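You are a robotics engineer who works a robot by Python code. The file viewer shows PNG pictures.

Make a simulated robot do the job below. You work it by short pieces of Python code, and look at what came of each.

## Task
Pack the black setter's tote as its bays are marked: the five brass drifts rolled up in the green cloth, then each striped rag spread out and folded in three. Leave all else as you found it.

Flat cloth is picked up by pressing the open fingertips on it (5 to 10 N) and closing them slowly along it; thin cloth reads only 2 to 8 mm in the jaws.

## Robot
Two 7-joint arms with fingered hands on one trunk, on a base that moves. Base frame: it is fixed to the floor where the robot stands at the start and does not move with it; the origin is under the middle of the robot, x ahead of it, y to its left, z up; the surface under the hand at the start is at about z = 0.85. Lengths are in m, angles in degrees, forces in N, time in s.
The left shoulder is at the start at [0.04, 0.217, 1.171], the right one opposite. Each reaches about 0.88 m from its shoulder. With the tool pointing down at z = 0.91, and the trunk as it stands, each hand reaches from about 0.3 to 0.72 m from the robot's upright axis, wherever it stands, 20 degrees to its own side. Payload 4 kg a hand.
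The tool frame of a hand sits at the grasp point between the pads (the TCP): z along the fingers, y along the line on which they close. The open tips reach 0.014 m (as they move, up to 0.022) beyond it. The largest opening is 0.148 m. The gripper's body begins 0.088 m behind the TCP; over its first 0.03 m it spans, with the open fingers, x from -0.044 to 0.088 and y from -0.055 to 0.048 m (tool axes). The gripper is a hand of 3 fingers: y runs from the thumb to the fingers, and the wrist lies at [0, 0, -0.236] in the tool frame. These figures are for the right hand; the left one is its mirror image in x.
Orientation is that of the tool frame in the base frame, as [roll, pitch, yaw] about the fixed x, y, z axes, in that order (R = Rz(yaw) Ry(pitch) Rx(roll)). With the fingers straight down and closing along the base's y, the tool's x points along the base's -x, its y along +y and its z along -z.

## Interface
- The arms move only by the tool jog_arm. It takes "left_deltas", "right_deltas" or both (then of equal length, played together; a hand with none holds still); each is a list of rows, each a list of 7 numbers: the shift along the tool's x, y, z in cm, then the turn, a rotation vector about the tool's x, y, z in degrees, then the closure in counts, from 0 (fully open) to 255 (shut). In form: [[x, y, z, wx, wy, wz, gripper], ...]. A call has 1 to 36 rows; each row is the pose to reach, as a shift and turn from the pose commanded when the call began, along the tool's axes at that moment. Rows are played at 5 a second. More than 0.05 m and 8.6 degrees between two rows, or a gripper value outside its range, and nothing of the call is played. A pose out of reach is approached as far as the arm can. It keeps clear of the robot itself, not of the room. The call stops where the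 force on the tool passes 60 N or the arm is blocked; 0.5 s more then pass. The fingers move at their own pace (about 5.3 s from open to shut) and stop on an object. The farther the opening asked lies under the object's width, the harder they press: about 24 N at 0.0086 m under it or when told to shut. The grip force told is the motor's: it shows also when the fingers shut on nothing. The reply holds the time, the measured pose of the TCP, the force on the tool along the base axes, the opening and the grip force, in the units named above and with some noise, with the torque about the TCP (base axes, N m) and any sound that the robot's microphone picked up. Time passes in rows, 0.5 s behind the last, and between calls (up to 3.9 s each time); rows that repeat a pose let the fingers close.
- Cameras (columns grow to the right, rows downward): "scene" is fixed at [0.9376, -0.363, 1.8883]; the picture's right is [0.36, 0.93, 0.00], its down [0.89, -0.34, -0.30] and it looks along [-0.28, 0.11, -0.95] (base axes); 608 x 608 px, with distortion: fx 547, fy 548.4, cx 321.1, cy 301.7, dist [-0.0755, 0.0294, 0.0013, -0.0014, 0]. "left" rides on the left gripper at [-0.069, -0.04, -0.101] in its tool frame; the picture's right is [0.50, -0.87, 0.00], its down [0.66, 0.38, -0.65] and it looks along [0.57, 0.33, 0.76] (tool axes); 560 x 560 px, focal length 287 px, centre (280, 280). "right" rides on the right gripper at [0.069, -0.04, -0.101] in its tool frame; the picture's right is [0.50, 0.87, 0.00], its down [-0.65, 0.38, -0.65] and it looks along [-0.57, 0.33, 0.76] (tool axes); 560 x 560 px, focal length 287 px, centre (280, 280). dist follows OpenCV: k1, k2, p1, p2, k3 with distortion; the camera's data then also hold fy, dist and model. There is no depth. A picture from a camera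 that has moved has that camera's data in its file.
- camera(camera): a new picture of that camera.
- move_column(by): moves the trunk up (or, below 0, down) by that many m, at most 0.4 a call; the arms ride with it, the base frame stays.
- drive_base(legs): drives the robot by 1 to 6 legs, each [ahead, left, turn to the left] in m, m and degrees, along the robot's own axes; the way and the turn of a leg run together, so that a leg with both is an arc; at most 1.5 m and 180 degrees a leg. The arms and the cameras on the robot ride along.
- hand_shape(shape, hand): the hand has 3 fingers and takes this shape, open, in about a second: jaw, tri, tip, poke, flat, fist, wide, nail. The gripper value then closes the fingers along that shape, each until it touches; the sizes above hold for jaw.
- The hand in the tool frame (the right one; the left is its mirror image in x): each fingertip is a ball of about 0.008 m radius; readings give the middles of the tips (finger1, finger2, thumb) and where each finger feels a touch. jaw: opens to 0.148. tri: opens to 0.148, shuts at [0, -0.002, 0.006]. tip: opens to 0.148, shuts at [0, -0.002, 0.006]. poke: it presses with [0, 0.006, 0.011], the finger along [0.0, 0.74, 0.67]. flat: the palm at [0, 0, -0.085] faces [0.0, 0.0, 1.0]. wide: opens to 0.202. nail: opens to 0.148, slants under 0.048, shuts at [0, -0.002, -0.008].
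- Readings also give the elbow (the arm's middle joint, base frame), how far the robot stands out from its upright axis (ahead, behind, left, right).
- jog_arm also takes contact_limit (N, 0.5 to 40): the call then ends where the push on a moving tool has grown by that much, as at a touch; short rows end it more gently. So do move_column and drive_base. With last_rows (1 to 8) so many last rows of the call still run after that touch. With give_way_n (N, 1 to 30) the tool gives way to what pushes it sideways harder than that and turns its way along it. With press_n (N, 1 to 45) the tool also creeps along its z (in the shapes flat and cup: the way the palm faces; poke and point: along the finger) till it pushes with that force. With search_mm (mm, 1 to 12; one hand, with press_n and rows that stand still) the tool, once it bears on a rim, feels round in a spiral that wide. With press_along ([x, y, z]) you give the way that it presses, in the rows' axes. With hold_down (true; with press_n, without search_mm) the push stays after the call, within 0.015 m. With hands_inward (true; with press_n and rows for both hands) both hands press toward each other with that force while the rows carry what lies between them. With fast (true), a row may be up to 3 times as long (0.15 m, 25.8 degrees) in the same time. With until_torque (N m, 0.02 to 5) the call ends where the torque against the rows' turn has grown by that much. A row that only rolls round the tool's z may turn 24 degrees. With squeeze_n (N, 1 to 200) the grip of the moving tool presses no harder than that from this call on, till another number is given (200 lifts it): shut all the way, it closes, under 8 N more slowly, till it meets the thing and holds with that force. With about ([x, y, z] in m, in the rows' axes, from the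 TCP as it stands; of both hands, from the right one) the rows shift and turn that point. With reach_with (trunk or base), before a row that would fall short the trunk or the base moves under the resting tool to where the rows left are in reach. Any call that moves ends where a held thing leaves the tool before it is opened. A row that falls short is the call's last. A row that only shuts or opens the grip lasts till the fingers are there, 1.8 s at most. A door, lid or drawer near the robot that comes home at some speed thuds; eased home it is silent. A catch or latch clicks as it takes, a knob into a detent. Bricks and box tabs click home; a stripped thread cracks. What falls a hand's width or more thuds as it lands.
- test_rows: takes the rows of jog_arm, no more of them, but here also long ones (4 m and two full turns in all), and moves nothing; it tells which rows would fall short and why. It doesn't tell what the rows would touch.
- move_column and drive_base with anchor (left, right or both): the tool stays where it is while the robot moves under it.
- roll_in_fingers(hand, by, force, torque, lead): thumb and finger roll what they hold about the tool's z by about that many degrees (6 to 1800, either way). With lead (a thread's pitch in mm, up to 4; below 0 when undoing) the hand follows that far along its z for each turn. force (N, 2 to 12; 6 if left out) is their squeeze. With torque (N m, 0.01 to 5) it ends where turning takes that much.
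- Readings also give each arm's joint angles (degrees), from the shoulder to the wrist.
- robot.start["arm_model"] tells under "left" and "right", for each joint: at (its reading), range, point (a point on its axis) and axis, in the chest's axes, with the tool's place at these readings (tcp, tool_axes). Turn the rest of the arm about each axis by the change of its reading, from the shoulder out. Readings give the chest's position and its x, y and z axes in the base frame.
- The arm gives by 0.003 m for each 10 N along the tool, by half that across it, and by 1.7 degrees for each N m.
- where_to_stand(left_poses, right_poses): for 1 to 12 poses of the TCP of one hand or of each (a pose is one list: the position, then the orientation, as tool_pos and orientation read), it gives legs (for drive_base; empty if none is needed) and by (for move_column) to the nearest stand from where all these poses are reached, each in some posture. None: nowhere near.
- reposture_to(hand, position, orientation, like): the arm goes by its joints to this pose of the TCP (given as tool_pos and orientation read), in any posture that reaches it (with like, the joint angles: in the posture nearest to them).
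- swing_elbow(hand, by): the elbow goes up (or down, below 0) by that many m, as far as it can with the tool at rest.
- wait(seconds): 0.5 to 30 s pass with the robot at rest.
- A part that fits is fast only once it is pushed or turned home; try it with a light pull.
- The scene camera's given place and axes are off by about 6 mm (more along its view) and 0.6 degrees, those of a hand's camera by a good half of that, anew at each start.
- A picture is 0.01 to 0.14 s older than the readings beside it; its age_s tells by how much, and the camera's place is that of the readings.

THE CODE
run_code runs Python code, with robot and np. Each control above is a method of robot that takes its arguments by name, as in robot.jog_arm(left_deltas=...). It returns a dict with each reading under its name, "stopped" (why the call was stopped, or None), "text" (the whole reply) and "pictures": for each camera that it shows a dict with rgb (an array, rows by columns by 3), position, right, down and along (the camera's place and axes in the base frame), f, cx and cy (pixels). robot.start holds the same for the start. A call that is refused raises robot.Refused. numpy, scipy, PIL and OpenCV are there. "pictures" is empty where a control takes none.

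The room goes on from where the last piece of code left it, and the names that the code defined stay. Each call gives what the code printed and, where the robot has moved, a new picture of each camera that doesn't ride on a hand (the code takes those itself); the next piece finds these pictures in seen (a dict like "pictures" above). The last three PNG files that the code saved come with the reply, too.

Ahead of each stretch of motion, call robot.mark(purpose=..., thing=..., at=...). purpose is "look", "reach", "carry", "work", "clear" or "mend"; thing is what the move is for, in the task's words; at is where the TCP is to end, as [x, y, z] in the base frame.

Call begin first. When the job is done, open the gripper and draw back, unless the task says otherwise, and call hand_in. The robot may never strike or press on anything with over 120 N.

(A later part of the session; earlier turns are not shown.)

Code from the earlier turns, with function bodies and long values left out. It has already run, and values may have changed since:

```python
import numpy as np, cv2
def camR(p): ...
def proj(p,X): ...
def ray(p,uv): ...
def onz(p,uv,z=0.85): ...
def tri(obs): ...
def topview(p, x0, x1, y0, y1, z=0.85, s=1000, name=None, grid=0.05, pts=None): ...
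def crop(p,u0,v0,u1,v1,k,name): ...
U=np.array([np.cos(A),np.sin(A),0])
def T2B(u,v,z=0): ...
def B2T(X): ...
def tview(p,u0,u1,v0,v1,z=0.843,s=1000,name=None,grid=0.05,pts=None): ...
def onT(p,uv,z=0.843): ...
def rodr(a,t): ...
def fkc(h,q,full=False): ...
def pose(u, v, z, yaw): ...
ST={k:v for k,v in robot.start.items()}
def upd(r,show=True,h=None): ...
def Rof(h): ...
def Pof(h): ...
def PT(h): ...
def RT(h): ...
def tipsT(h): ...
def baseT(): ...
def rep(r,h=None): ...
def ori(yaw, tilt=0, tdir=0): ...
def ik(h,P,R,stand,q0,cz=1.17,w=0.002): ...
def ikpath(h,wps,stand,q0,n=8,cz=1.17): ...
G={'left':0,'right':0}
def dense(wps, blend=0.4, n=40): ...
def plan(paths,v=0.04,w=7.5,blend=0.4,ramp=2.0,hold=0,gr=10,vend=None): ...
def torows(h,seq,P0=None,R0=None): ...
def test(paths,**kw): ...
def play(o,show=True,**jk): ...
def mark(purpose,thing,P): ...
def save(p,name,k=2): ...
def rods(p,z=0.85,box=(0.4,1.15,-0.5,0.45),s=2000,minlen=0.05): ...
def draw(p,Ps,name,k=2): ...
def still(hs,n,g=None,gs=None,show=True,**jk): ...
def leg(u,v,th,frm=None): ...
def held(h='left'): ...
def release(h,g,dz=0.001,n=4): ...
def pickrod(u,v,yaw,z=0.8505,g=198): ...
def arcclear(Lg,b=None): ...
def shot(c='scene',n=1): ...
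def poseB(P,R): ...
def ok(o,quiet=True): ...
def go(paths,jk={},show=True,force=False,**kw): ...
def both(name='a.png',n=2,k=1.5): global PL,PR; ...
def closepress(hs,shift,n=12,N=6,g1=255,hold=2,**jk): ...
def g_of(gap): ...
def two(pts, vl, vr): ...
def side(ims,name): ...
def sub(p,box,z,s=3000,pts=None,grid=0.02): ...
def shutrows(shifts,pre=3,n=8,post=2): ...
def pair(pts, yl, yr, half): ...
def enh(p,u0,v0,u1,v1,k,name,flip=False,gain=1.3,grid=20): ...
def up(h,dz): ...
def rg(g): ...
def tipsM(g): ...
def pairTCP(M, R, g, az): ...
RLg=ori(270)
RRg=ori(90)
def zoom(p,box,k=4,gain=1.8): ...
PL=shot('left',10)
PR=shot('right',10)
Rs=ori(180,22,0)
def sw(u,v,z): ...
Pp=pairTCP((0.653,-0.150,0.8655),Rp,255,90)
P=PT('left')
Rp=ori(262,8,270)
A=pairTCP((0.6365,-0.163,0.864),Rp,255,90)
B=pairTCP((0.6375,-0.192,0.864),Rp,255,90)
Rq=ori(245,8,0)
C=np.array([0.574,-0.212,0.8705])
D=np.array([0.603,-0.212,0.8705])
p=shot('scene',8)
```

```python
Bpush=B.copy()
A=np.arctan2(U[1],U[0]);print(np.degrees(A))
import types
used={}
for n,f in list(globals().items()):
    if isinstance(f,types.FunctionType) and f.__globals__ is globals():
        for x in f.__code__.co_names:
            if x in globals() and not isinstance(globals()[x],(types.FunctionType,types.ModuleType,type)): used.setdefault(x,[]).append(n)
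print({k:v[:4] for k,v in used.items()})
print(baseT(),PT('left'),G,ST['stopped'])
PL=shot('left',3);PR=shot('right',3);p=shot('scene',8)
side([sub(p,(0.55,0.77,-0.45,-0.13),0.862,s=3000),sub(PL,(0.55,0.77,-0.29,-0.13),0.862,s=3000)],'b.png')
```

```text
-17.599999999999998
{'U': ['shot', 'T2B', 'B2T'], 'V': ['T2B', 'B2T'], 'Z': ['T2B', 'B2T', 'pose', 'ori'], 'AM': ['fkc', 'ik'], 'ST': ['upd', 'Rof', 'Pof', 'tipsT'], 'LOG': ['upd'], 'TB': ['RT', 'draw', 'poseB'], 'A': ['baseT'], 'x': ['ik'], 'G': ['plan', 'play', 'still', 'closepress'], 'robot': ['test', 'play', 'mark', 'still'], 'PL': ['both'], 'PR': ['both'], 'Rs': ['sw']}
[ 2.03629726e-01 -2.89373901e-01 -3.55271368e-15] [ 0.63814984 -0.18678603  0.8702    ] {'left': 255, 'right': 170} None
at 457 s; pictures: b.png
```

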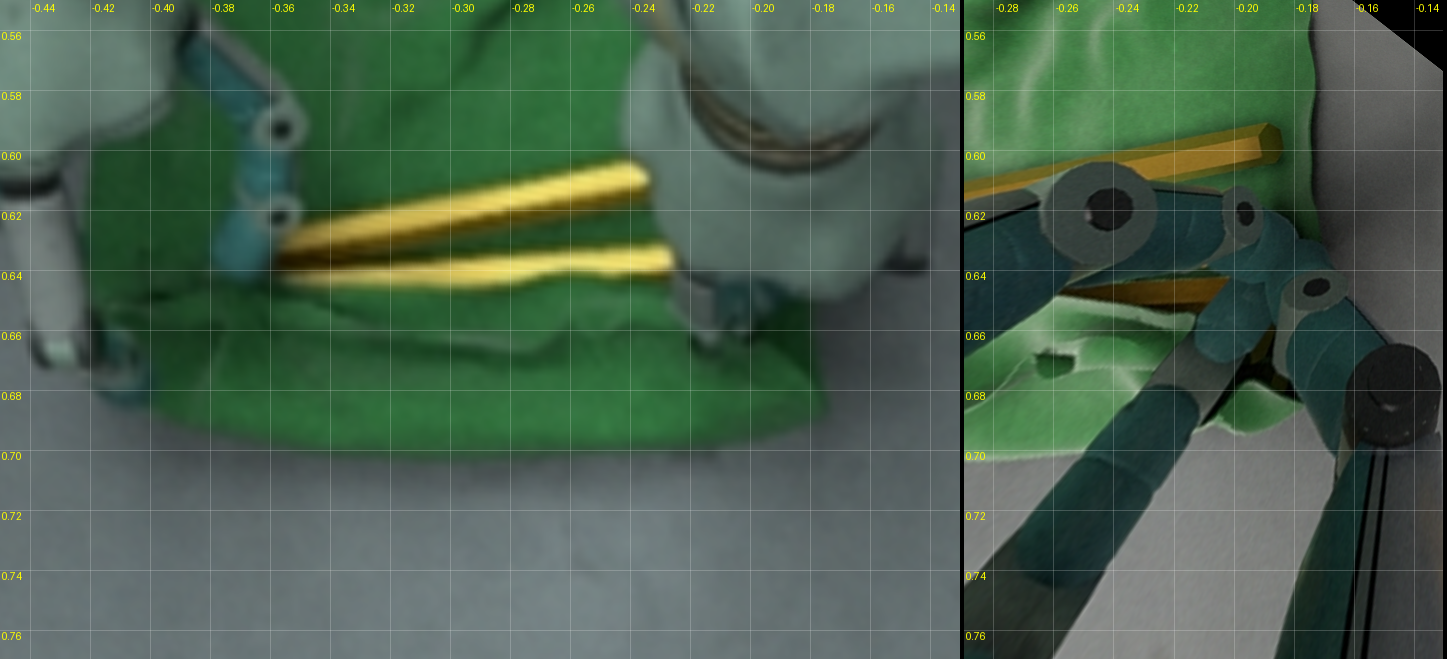

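```python
Rq=ori(245,8,0)
c1=np.array([0.574,-0.212,0.8705]);d1=np.array([0.603,-0.212,0.8705])
go({'left':[(Bpush+[0,0.006,0.022],Rp,255),(c1+[0,0,0.022],Rq,255),(c1,Rq,255)]},v=0.02,ramp=1,show=False)
go({'left':[(d1,Rq,255)]},v=0.006,ramp=1,jk=dict(contact_limit=6))
print(tipsT('left'))
go({'left':[(d1+[-0.004,0,0.025],Rq,230),(sw(0.655,-0.226,0.905),Rs,170)],'right':[(sw(0.648,-0.383,0.905),Rs,170),(sw(0.652,-0.383,0.905),Rs,170)]},v=0.02,w=8,ramp=1,hold=1)
both('a.png',3)
p=shot('scene',8)
side([sub(p,(0.55,0.77,-0.45,-0.13),0.862,s=3000),sub(PL,(0.55,0.77,-0.29,-0.13),0.866,s=3000),sub(PR,(0.55,0.77,-0.46,-0.30),0.866,s=3000)],'b.png')
```

```text
t 461.3 stopped: None | base [ 0.204 -0.289 -0.   ] chest z 1.1678
  left P [ 0.6034 -0.2122  0.8701] z [ 0.14 -0.01 -0.99] yaw -115.0 F [-0.3 -0.1  0.5] gap 0.0 grip 13.2 q [76.5, 27.3, -86.9, 125.3, -149.0, 116.9, 122.5]
   > left joints allow a turn about the tool's z of: [340.0, -60.0]
[[ 0.59683195 -0.21252068  0.86413949]
 [ 0.60704567 -0.21831747  0.86478551]
 [ 0.60707002 -0.2063222   0.86542818]]
t 464.7 stopped: None | base [ 0.204 -0.289 -0.   ] chest z 1.1678
  left P [ 0.6681 -0.2259  0.9173] z [ 0.38  0.01 -0.93] yaw -180.0 F [-0.5  0.4 -0.8] gap 0.0503 grip 0.0 q [94.0, 23.8, -101.1, 123.2, -146.0, 102.3, 70.6]
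  right P [ 0.6643 -0.3835  0.9167] z [ 0.37  0.01 -0.93] yaw -179.7 F [ 0.3 -1.2  0.2] gap 0.0494 grip 0.0 q [92.8, 29.6, -100.0, 126.4, -146.8, 101.7, 67.4]
   > left joints allow a turn about the tool's z of: [280.0, -120.0]
   > right joints allow a turn about the tool's z of: [120.0, -280.0]
at 465 s; pictures: scene, a.png, b.png
```

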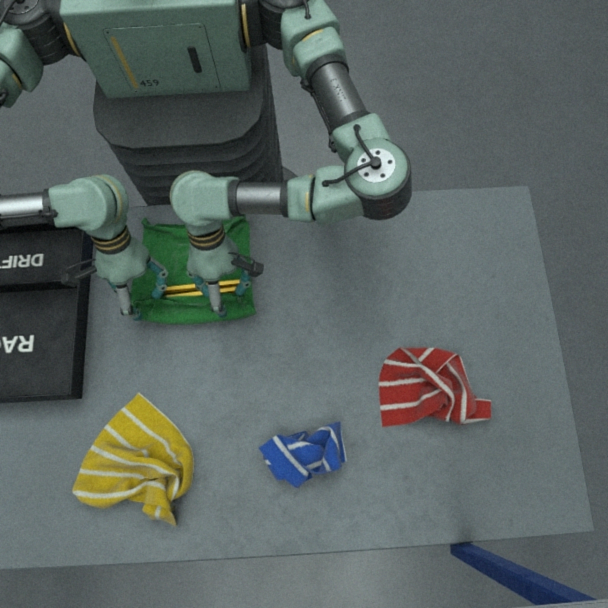

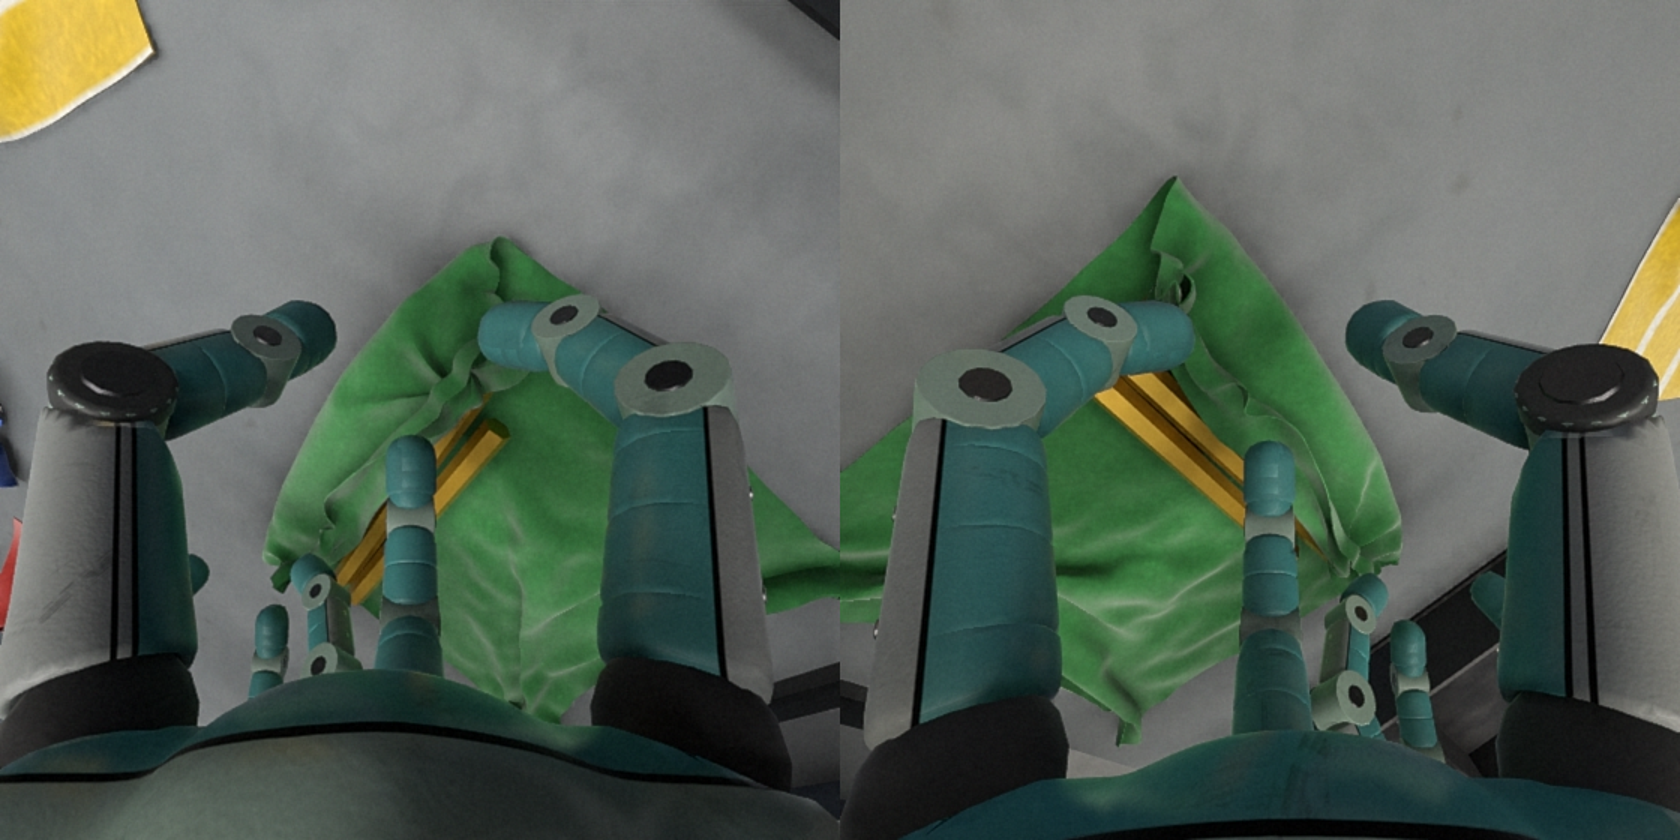

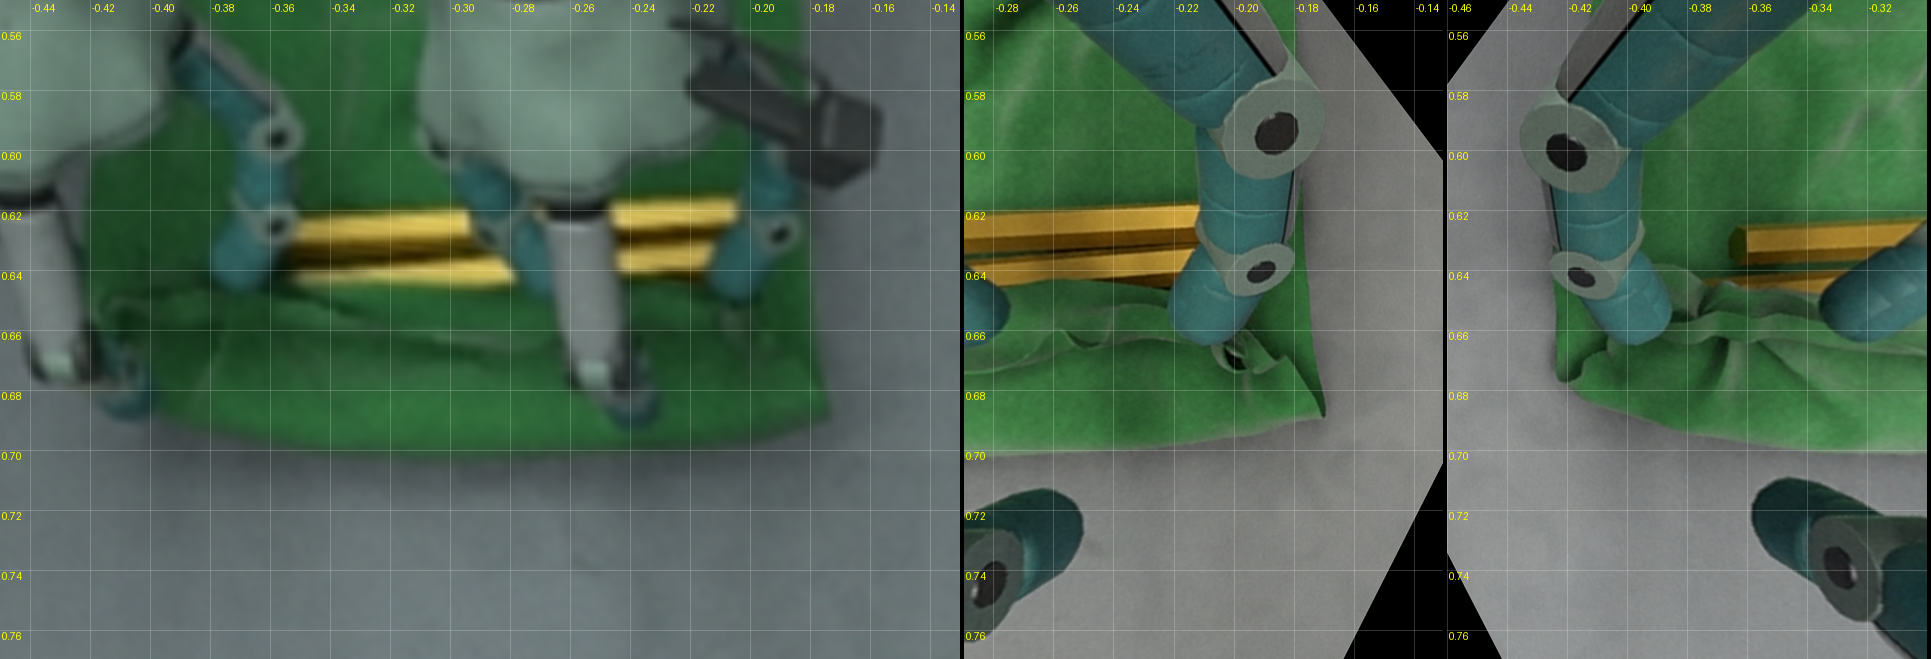

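```python
mark('mend','green cloth',(0.63,-0.307,0.885))
go({'left':[(sw(0.659,-0.231,0.880),Rs,170)],'right':[(sw(0.657,-0.386,0.880),Rs,170)]},v=0.012,ramp=1,show=False)
o={}
for h in ('left','right'):
    P=PT(h)
    o[h]=[(P+[-d,0,0],Rs,170) for d in (0,0,0,0,0.002,0.006,0.011,0.017,0.023,0.029,0.034,0.037,0.038)]
r=play(o,press_n=4.5)
print(tipsT('left'),tipsT('right'))
both('a.png',3)
p=shot('scene',8)
side([sub(p,(0.55,0.77,-0.45,-0.13),0.862,s=3000),sub(PL,(0.55,0.77,-0.29,-0.13),0.866,s=3000),sub(PR,(0.55,0.77,-0.46,-0.30),0.866,s=3000)],'b.png')
```

```text
t 469.3 stopped: None | base [ 0.204 -0.289 -0.   ] chest z 1.1679
  left P [ 0.6425 -0.2321  0.8807] z [ 0.38 -0.01 -0.92] yaw -179.8 F [ 4.1  0.  12.3] gap 0.0491 grip 0.1 q [89.4, 22.8, -103.8, 127.0, -153.1, 102.7, 76.4]
  right P [ 0.6386 -0.3859  0.8773] z [ 0.37  0.   -0.93] yaw 179.7 F [ 0.8 -0.7  2.6] gap 0.0488 grip 0.0 q [88.2, 29.3, -103.4, 130.2, -154.2, 102.7, 72.8]
   > left_touch: [-, [0.0224, 0.014, 0.0142], -]
   > left joints allow a turn about the tool's z of: [300.0, -110.0]
   > right joints allow a turn about the tool's z of: [110.0, -290.0]
[[ 0.62938334 -0.20362511  0.86888633]
 [ 0.63417678 -0.25829165  0.87265102]
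 [ 0.67538125 -0.23237802  0.88767684]] [[ 0.62552804 -0.41387536  0.86616017]
 [ 0.62637588 -0.35717448  0.86563999]
 [ 0.67125095 -0.38612735  0.88390934]]
at 469 s; pictures: scene, a.png, b.png
```

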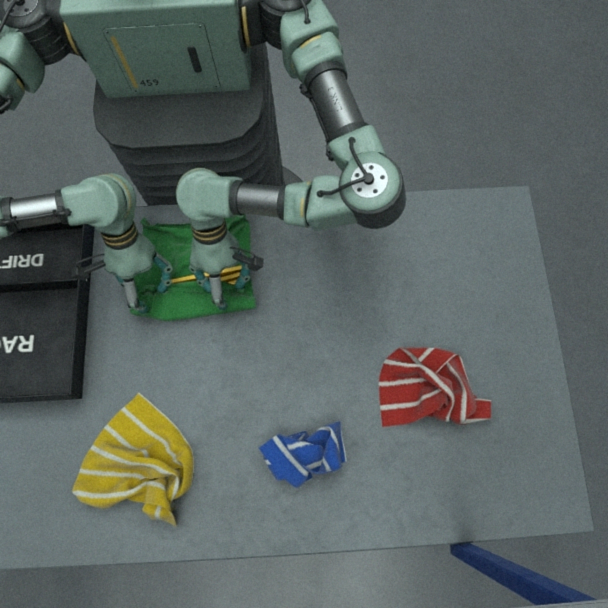

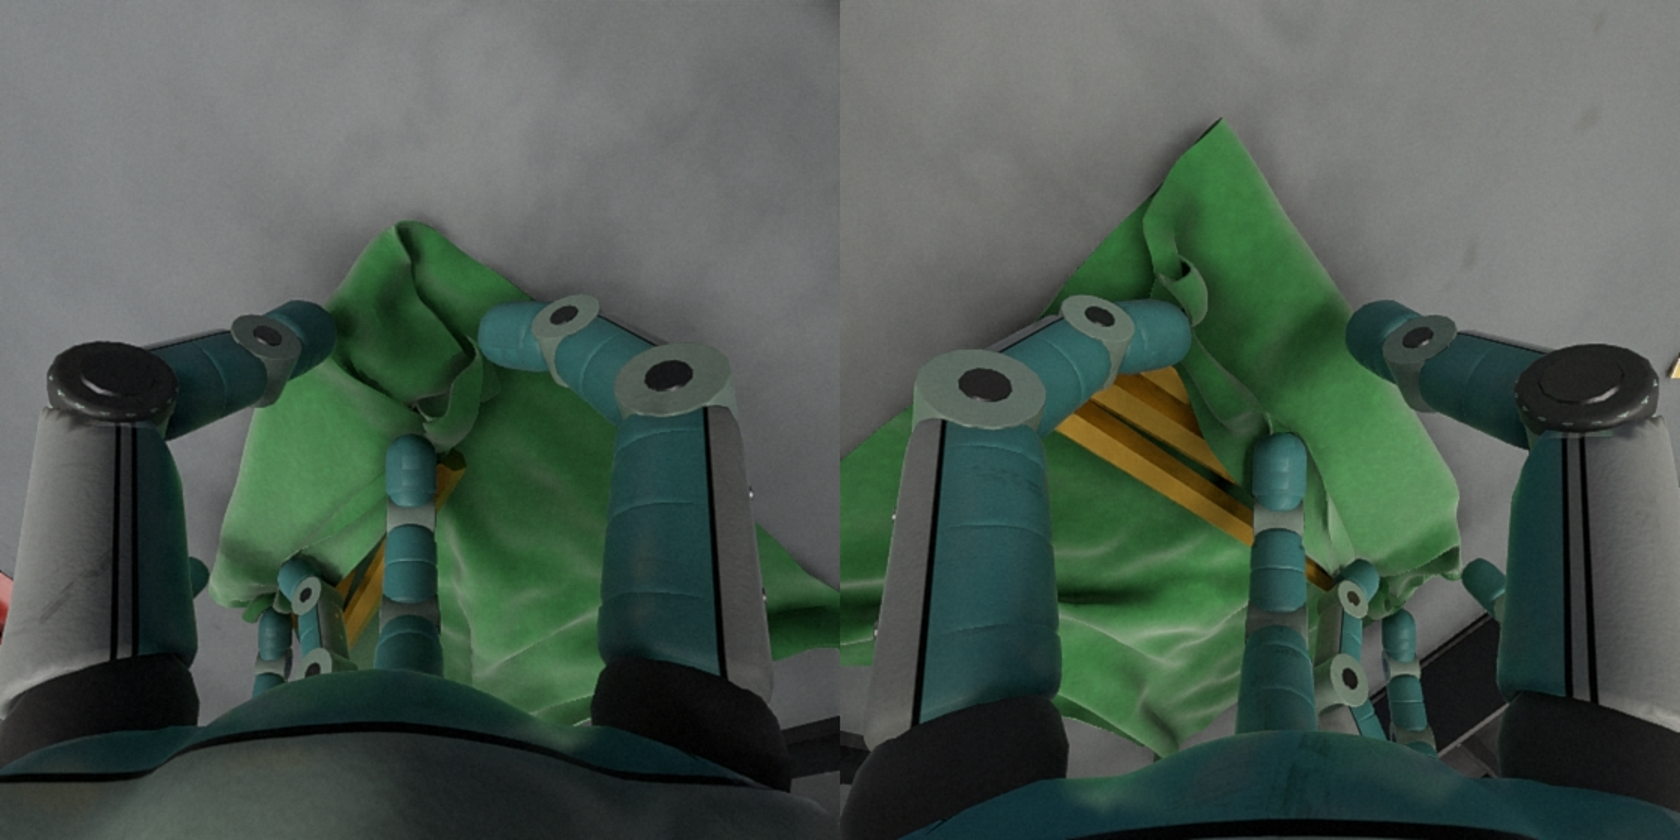

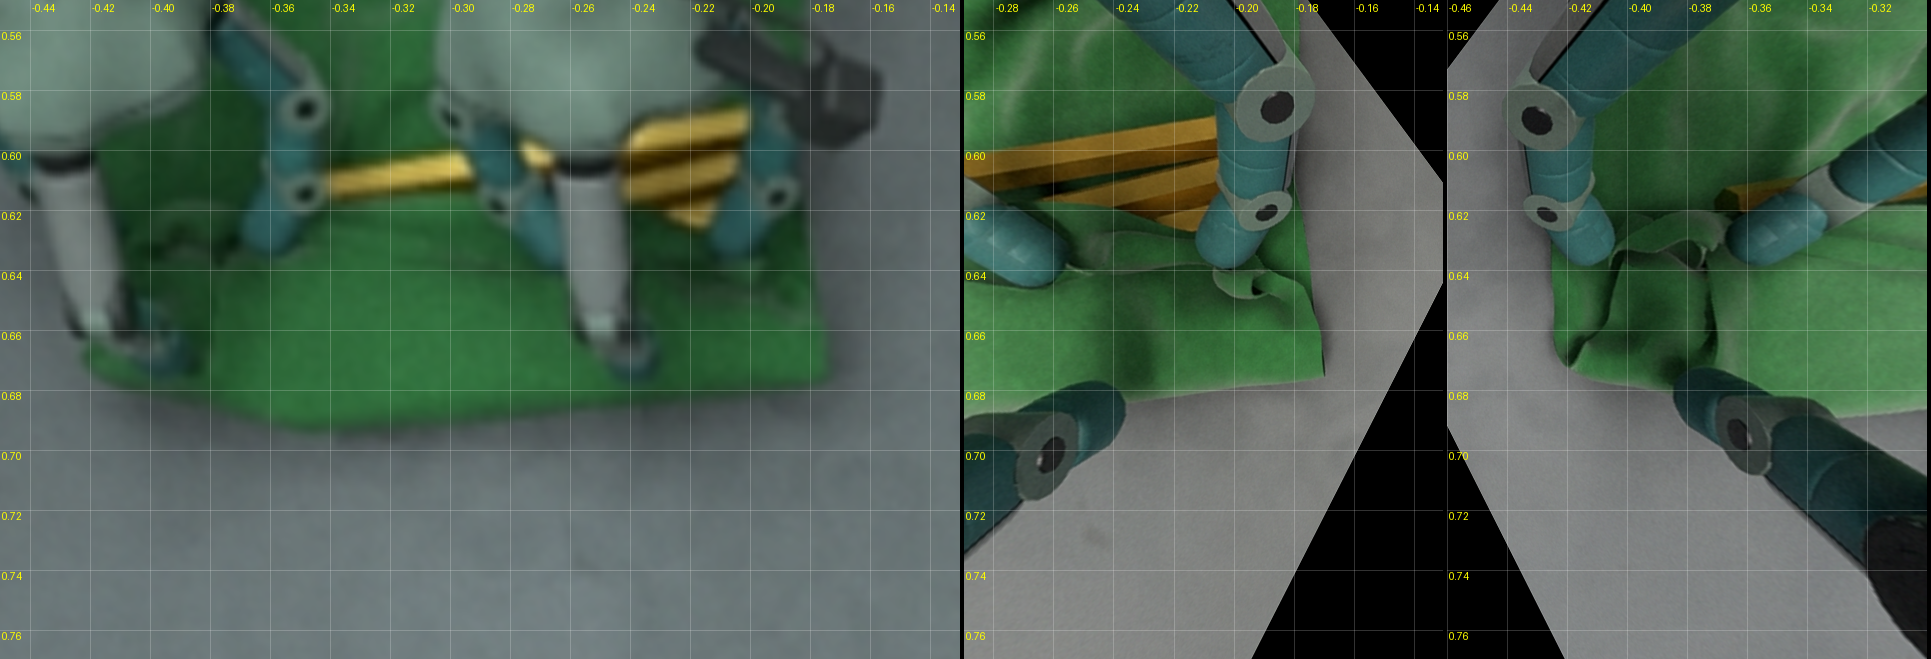

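```python
mark('reach','green cloth',(0.478,-0.298,0.90))
pl=PT('left');pr=PT('right')
paths={'left':[(pl+[0.002,0,0.03],Rs,175),((0.56,-0.205,0.93),ori(180,5,0),185),((0.482,-0.198,0.905),ori(180,3,180),190)],
       'right':[(pr+[0.002,0,0.033],Rs,175),((0.56,-0.392,0.93),ori(180,5,0),185),((0.484,-0.396,0.905),ori(180,3,180),190)]}
go(paths,v=0.03,ramp=1.5,hold=1)
both('a.png',3)
p=shot('scene',8)
side([sub(p,(0.43,0.73,-0.45,-0.13),0.862,s=2600),sub(PL,(0.43,0.73,-0.29,-0.13),0.856,s=2600),sub(PR,(0.43,0.73,-0.46,-0.30),0.856,s=2600)],'b.png')
```

```text
t 471.9 stopped: None | base [ 0.204 -0.289 -0.   ] chest z 1.1678
  left P [ 0.4799 -0.1966  0.902 ] z [-0.06  0.01 -1.  ] yaw 179.8 F [ 0.2 -0.3  0.2] gap 0.0374 grip 0.1 q [85.4, 26.6, -92.5, 141.9, -127.9, 109.1, 80.3]
  right P [ 0.4834 -0.3965  0.9052] z [-0.05 -0.   -1.  ] yaw -179.8 F [ 0.1 -0.6  0.3] gap 0.0373 grip 0.0 q [85.4, 30.1, -91.6, 143.4, -128.5, 109.5, 77.6]
   > left joints allow a turn about the tool's z of: [280.0, -120.0]
   > right joints allow a turn about the tool's z of: [130.0, -270.0]
at 472 s; pictures: scene, a.png, b.png
```

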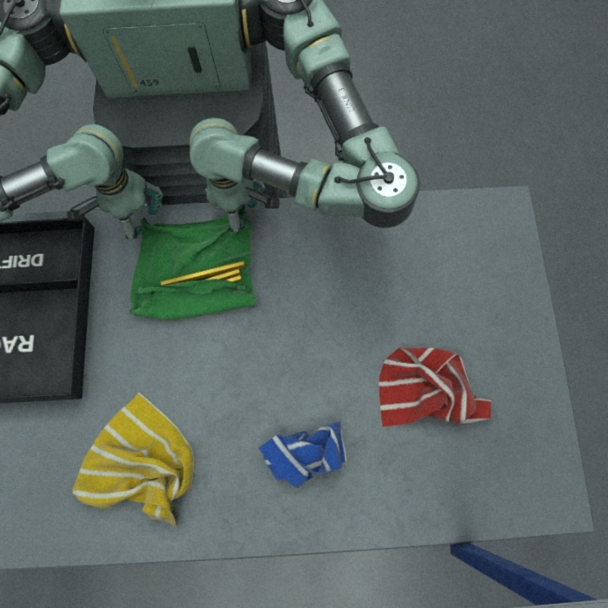

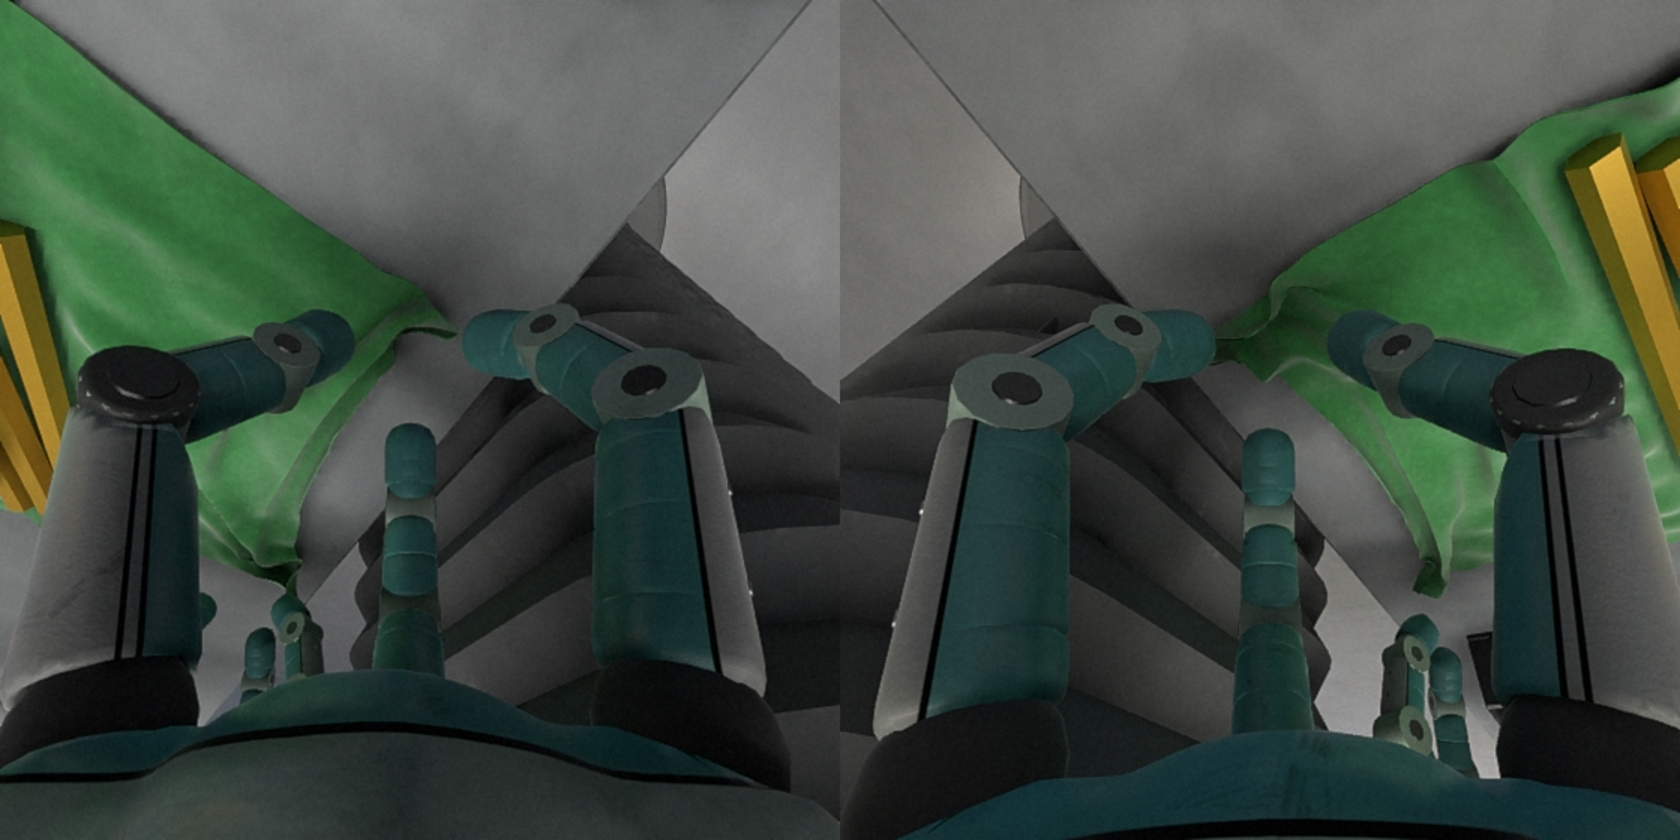

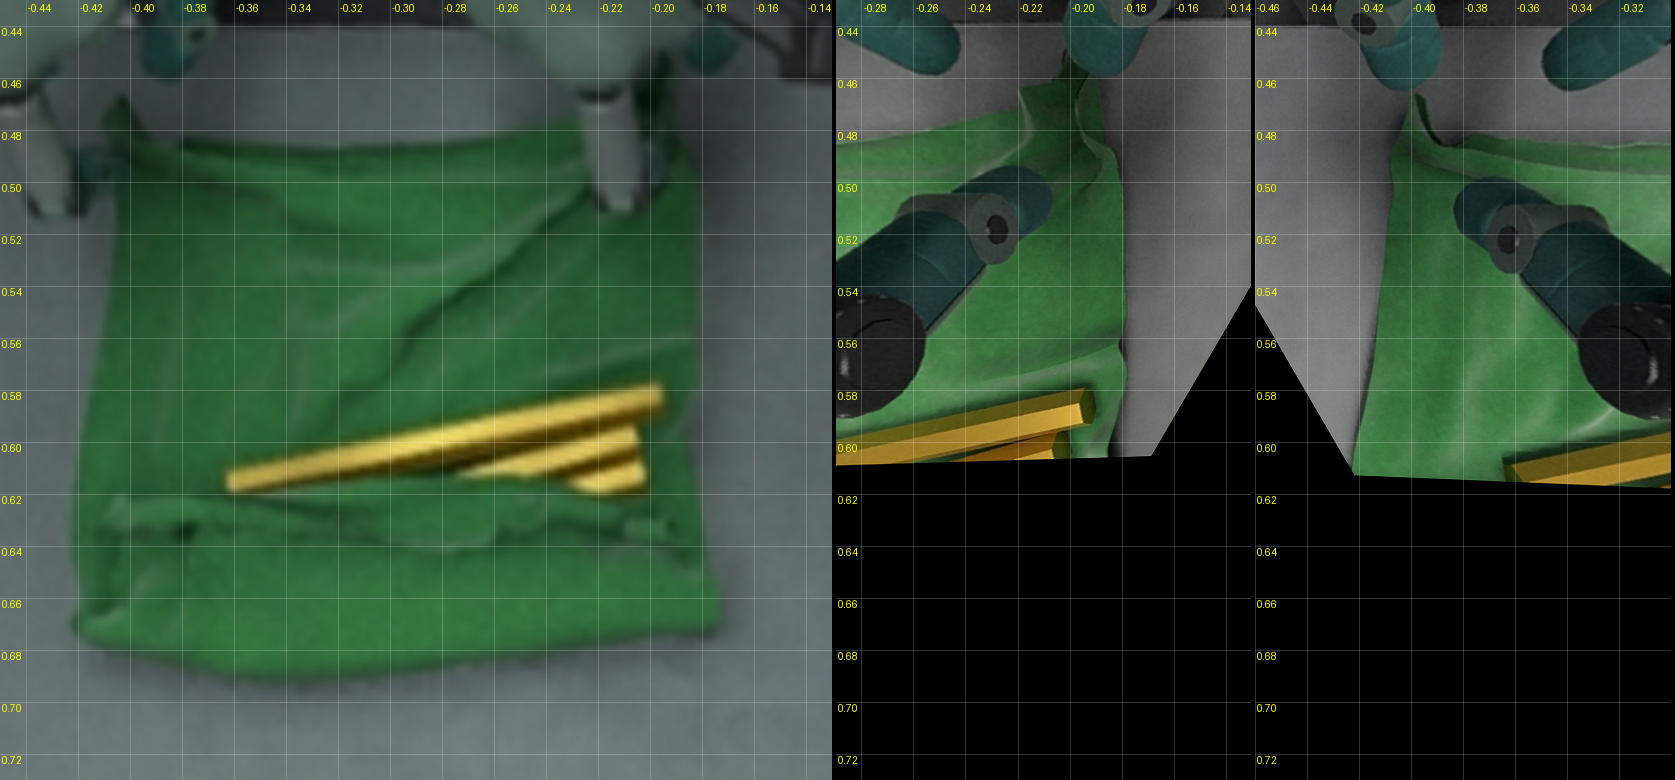

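```python
go({'left':[((0.473,-0.202,0.869),ori(180,3,180),196)],'right':[((0.482,-0.396,0.869),ori(180,3,180),196)]},v=0.012,ramp=1,show=False)
r=play(shutrows({'left':[0.003,-0.002,0],'right':[0.003,0.002,0]},pre=3,n=7),press_n=8)
if not r['stopped']:
    go({'left':[((0.485,-0.204,0.90),ori(180,2,180),255)],'right':[((0.492,-0.393,0.90),ori(180,2,180),255)]},v=0.014,ramp=1,hold=1)
both('a.png',3)
```

```text
t 478.1 stopped: None | base [ 0.204 -0.289 -0.   ] chest z 1.1679
  left P [ 0.4742 -0.2038  0.866 ] z [-0.05 -0.   -1.  ] yaw -179.8 F [-1.7  0.4  6.9] gap 0.0012 grip 23.4 q [81.0, 25.6, -96.9, 141.4, -135.3, 107.4, 82.5]
  right P [ 0.4843 -0.3942  0.8656] z [-0.05 -0.   -1.  ] yaw -179.8 F [-1.7 -1.7  9.2] gap 0.0021 grip 24.2 q [80.9, 30.1, -96.4, 140.9, -134.7, 107.0, 76.8]
   > left_mean force: [-1.34, 1.49, 8.65]
   > left_touch: [[-0.0082, -0.0022, 0.0155], [0.0101, -0.0014, 0.0159], -]
   > right_mean force: [-2.08, -1.81, 7.7]
   > right_touch: [[0.0068, -0.0039, 0.0167], [-0.0093, -0.0022, 0.0157], -]
   > left joints allow a turn about the tool's z of: [300.0, -120.0]
   > right joints allow a turn about the tool's z of: [120.0, -290.0]
t 479.7 stopped: None | base [ 0.204 -0.289 -0.   ] chest z 1.1678
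  left P [ 0.4864 -0.2046  0.8981] z [-0.03 -0.   -1.  ] yaw -179.8 F [-0.2 -0.1  0.1] gap 0.001 grip 24.0 q [84.9, 25.8, -92.8, 141.3, -130.1, 108.9, 81.0]
  right P [ 0.4927 -0.393   0.8972] z [-0.04  0.   -1.  ] yaw 179.7 F [-0.  -0.5  0.3] gap 0.0021 grip 24.5 q [84.7, 29.9, -92.5, 141.5, -130.1, 109.0, 76.6]
   > left joints allow a turn about the tool's z of: [290.0, -120.0]
   > right joints allow a turn about the tool's z of: [130.0, -280.0]
at 480 s; pictures: scene, a.png
```

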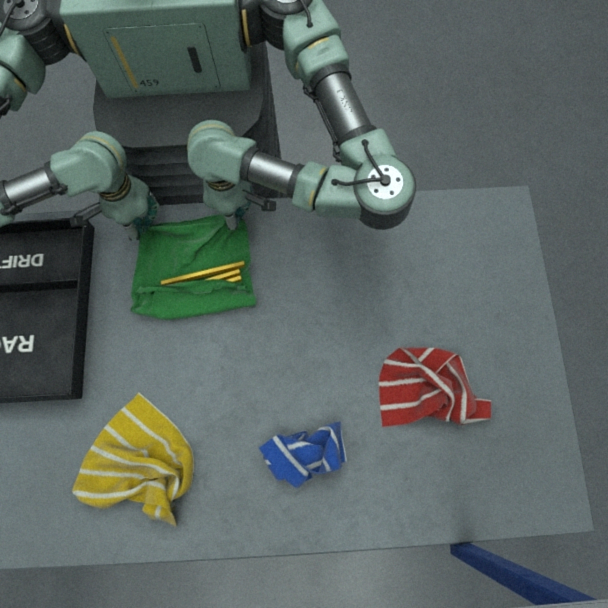

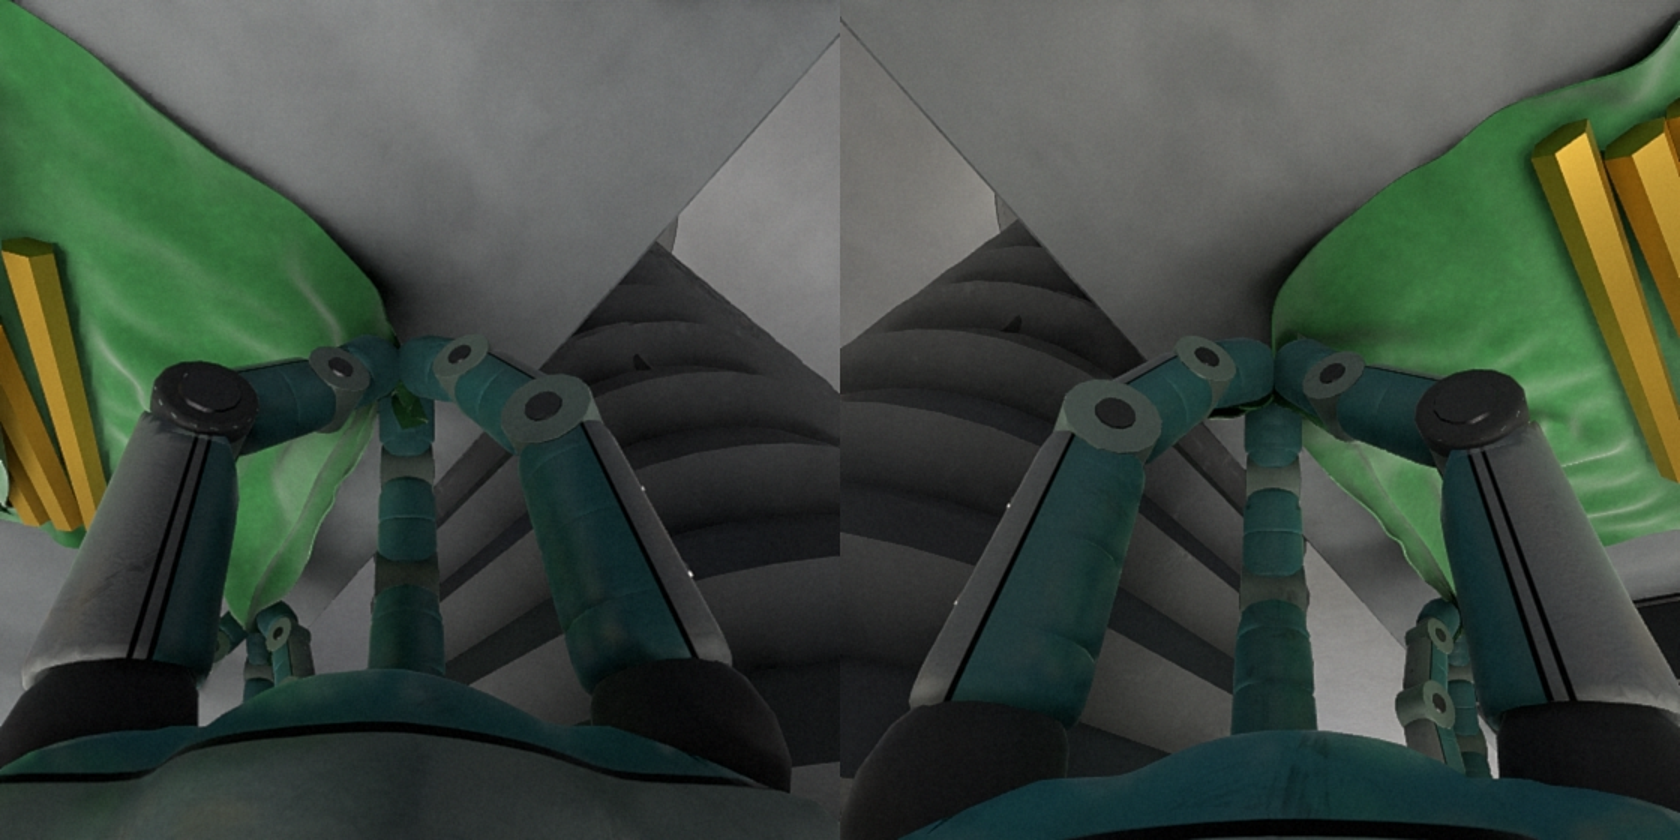

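```python
mark('work','green cloth',(0.727,-0.298,0.874))
go({'left':[((0.53,-0.205,0.935),ori(180,2,0),255),((0.59,-0.206,0.953),ori(180,8,0),255),((0.66,-0.207,0.935),ori(180,16,0),255),((0.703,-0.209,0.903),ori(180,22,0),255)],
    'right':[((0.54,-0.392,0.94),ori(180,2,0),255),((0.60,-0.391,0.962),ori(180,8,0),255),((0.668,-0.390,0.94),ori(180,16,0),255),((0.707,-0.388,0.903),ori(180,22,0),255)]},v=[0.025,0.025,0.02,0.012],ramp=1.5,hold=1)
both('a.png',3)
p=shot('scene',8)
side([sub(p,(0.55,0.77,-0.45,-0.13),0.862,s=3000),sub(PL,(0.55,0.77,-0.29,-0.13),0.86,s=3000),sub(PR,(0.55,0.77,-0.46,-0.30),0.86,s=3000)],'b.png')
```

```text
t 483.3 stopped: None | base [ 0.204 -0.289 -0.   ] chest z 1.1678
  left P [ 0.7031 -0.2096  0.9028] z [ 0.37  0.   -0.93] yaw 179.8 F [-1.5  0.4 -0.3] gap 0.001 grip 24.3 q [90.9, 26.7, -99.9, 117.0, -146.4, 98.9, 63.7]
  right P [ 0.707  -0.3879  0.9036] z [ 0.37 -0.   -0.93] yaw -179.9 F [-0.6 -0.5  0.7] gap 0.0023 grip 23.9 q [90.1, 29.6, -98.7, 117.4, -146.7, 98.8, 60.6]
   > left joints allow a turn about the tool's z of: [270.0, -130.0]
   > right joints allow a turn about the tool's z of: [130.0, -270.0]
at 483 s; pictures: scene, a.png, b.png
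```

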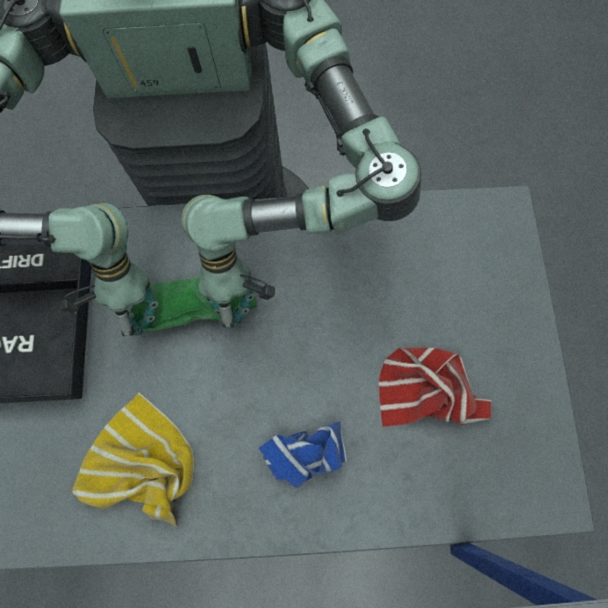

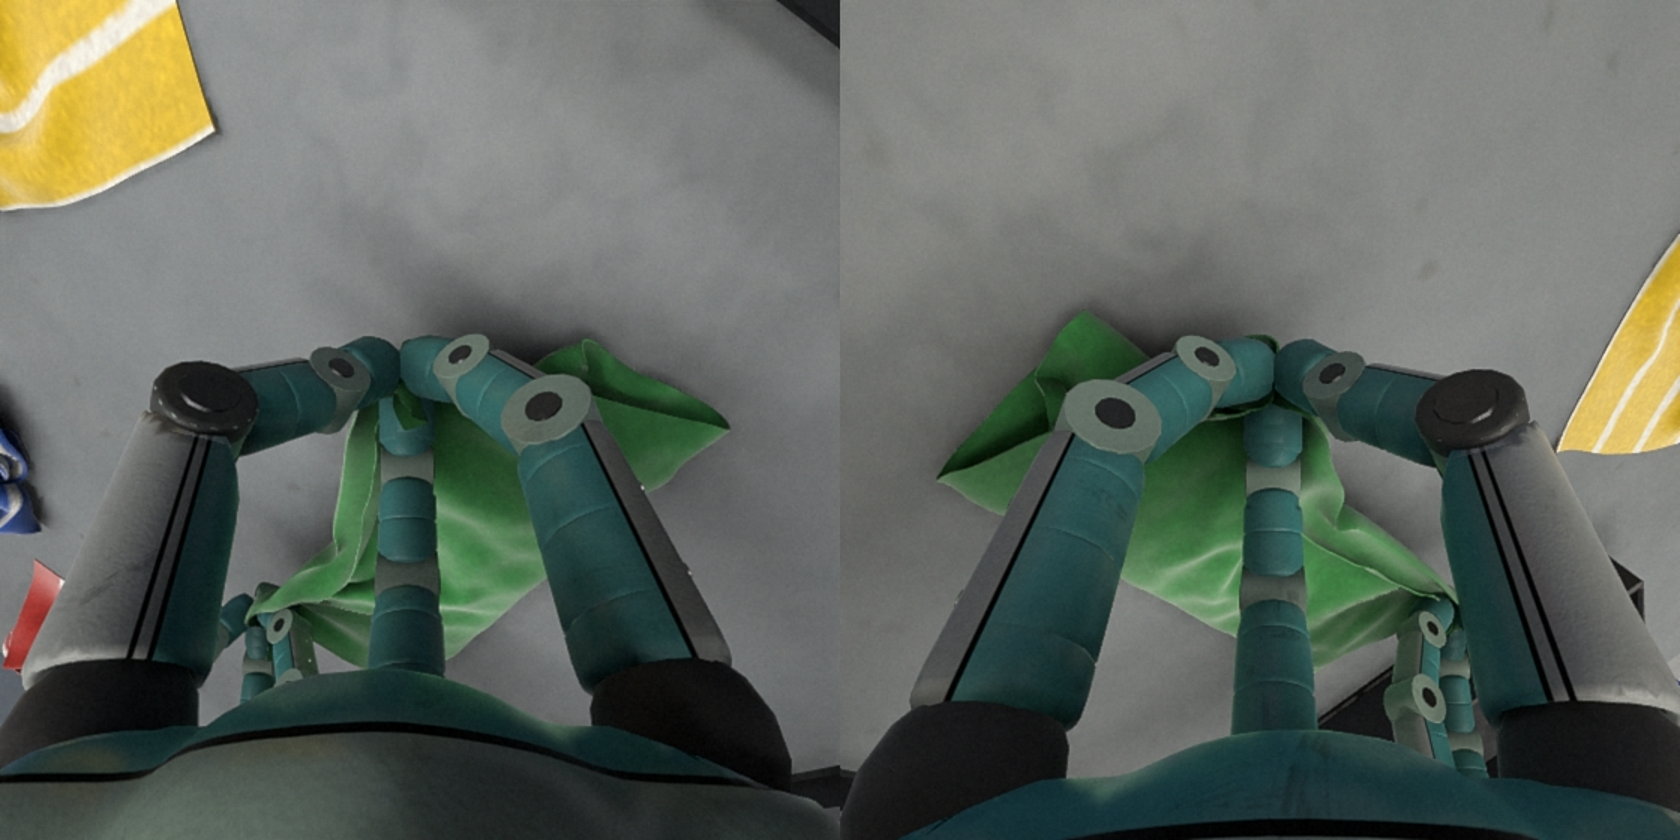

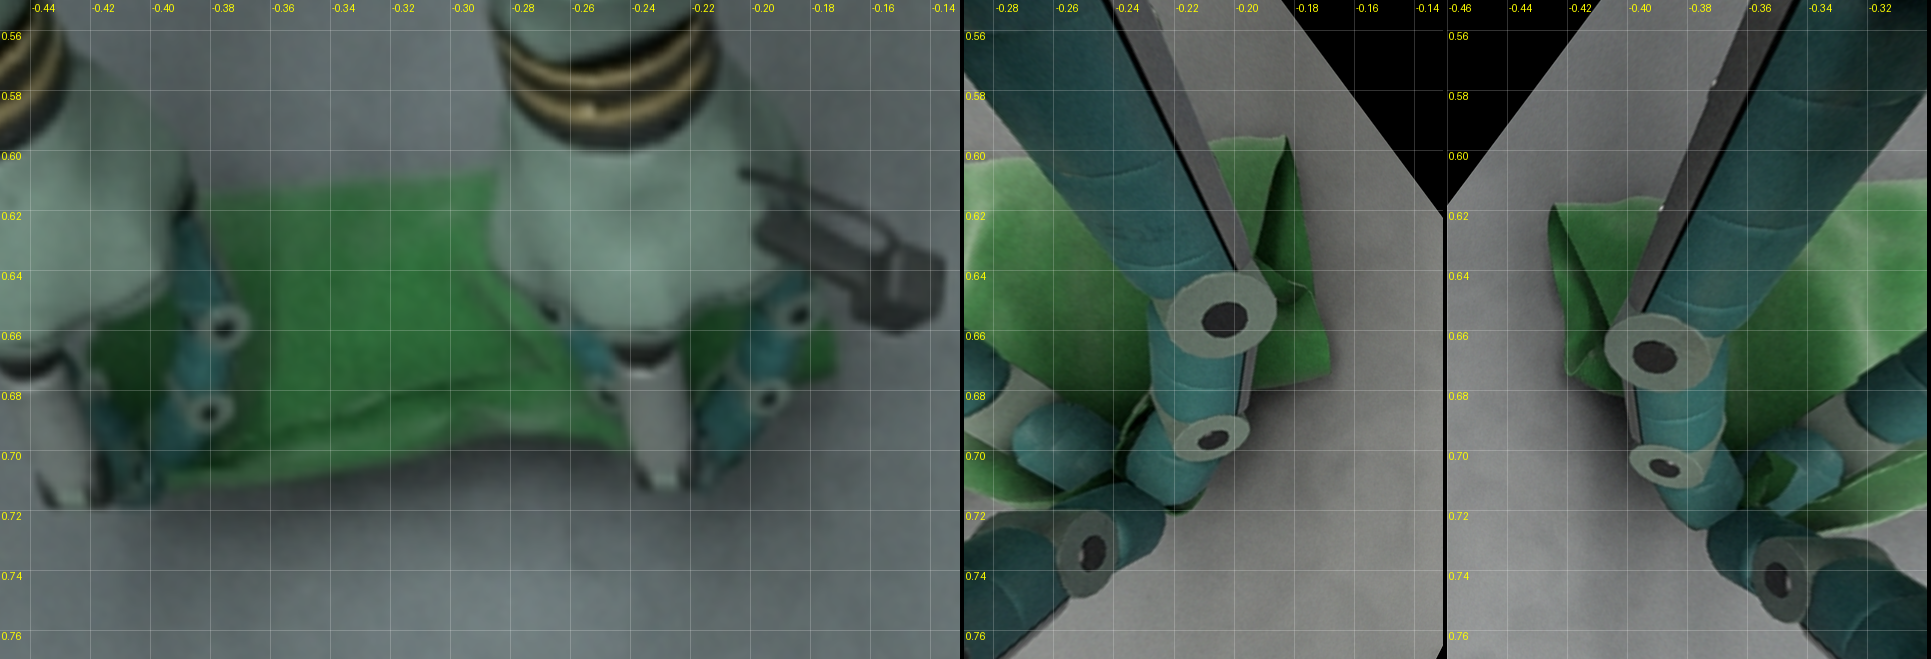

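```python
go({'left':[((0.728,-0.211,0.888),ori(180,22,0),255),((0.738,-0.212,0.874),ori(180,22,0),255)],
    'right':[((0.717,-0.387,0.888),ori(180,22,0),255),((0.723,-0.386,0.874),ori(180,22,0),255)]},v=0.01,ramp=1)
o={}
for h in ('left','right'):
    P=PT(h);R=RT(h)
    o[h]=[(P+[du,0,dz],R,g) for du,dz,g in ((0.002,0.001,235),(0.005,0.002,215),(0.009,0.003,208),(0.014,0.003,208),(0.019,0.004,208),(0.023,0.008,208),(0.025,0.016,208))]
mark('clear','green cloth',(0.75,-0.298,0.90))
r=play(o)
if not r['stopped']:
    mark('reach','rolled green cloth',(0.65,-0.298,0.935))
    go({'left':[((0.75,-0.20,0.925),ori(200,16,0),185),((0.648,-0.150,0.935),RLg,90)],
        'right':[((0.735,-0.398,0.925),ori(160,16,0),185),((0.650,-0.432,0.935),RRg,105)]},v=0.025,w=8,ramp=1.5,hold=2)
both('a.png',3)
p=shot('scene',8)
side([sub(p,(0.56,0.80,-0.45,-0.13),0.86,s=3000),sub(PL,(0.56,0.80,-0.29,-0.13),0.86,s=3000),sub(PR,(0.56,0.80,-0.46,-0.30),0.86,s=3000)],'b.png')
```

```text
t 485.1 stopped: None | base [ 0.204 -0.289 -0.   ] chest z 1.1678
  left P [ 0.7374 -0.212   0.8744] z [ 0.37 -0.01 -0.93] yaw -180.0 F [-1.9  0.   0.1] gap 0.001 grip 24.2 q [87.1, 25.6, -100.0, 108.5, -146.7, 93.6, 60.0]
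  right P [ 0.7229 -0.3852  0.874 ] z [ 0.38  0.   -0.93] yaw 179.9 F [-0.5 -0.8  0.7] gap 0.0023 grip 23.9 q [86.3, 28.8, -99.4, 113.0, -149.0, 95.2, 60.1]
   > left joints allow a turn about the tool's z of: [270.0, -130.0]
   > right joints allow a turn about the tool's z of: [130.0, -270.0]
t 487.2 stopped: None | base [ 0.204 -0.289 -0.   ] chest z 1.1678
  left P [ 0.7626 -0.2127  0.8898] z [ 0.37 -0.01 -0.93] yaw -180.0 F [-1.   0.3 -0.7] gap 0.0265 grip 0.0 q [88.5, 24.7, -98.7, 103.2, -143.4, 92.6, 55.6]
  right P [ 0.748  -0.3852  0.8895] z [ 0.38  0.   -0.93] yaw 179.9 F [ 0.1 -1.   0.3] gap 0.0272 grip 0.1 q [87.8, 28.0, -98.0, 107.8, -145.4, 94.2, 55.7]
   > left joints allow a turn about the tool's z of: [260.0, -130.0]
   > right joints allow a turn about the tool's z of: [130.0, -260.0]
t 490.6 stopped: None | base [ 0.204 -0.289 -0.   ] chest z 1.1678
  left P [ 0.6478 -0.1495  0.9353] z [ 0. -0. -1.] yaw -89.9 F [ 0.1 -0.6  0.1] gap 0.0949 grip 0.1 q [82.1, 35.2, -78.3, 114.1, -135.9, 122.9, 125.7]
  right P [ 0.6502 -0.4323  0.9357] z [-0. -0. -1.] yaw 90.0 F [ 0.5 -0.8 -0.1] gap 0.0871 grip 0.1 q [81.6, 35.0, -77.5, 113.3, -137.0, 124.3, 123.6]
   > left_mean force: [-0.27, -0.35, -0.05]
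   > right_mean force: [0.0, -0.7, 0.1]
   > left joints allow a turn about the tool's z of: [310.0, -70.0]
   > right joints allow a turn about the tool's z of: [70.0, -310.0]
at 491 s; pictures: scene, a.png, b.png
```

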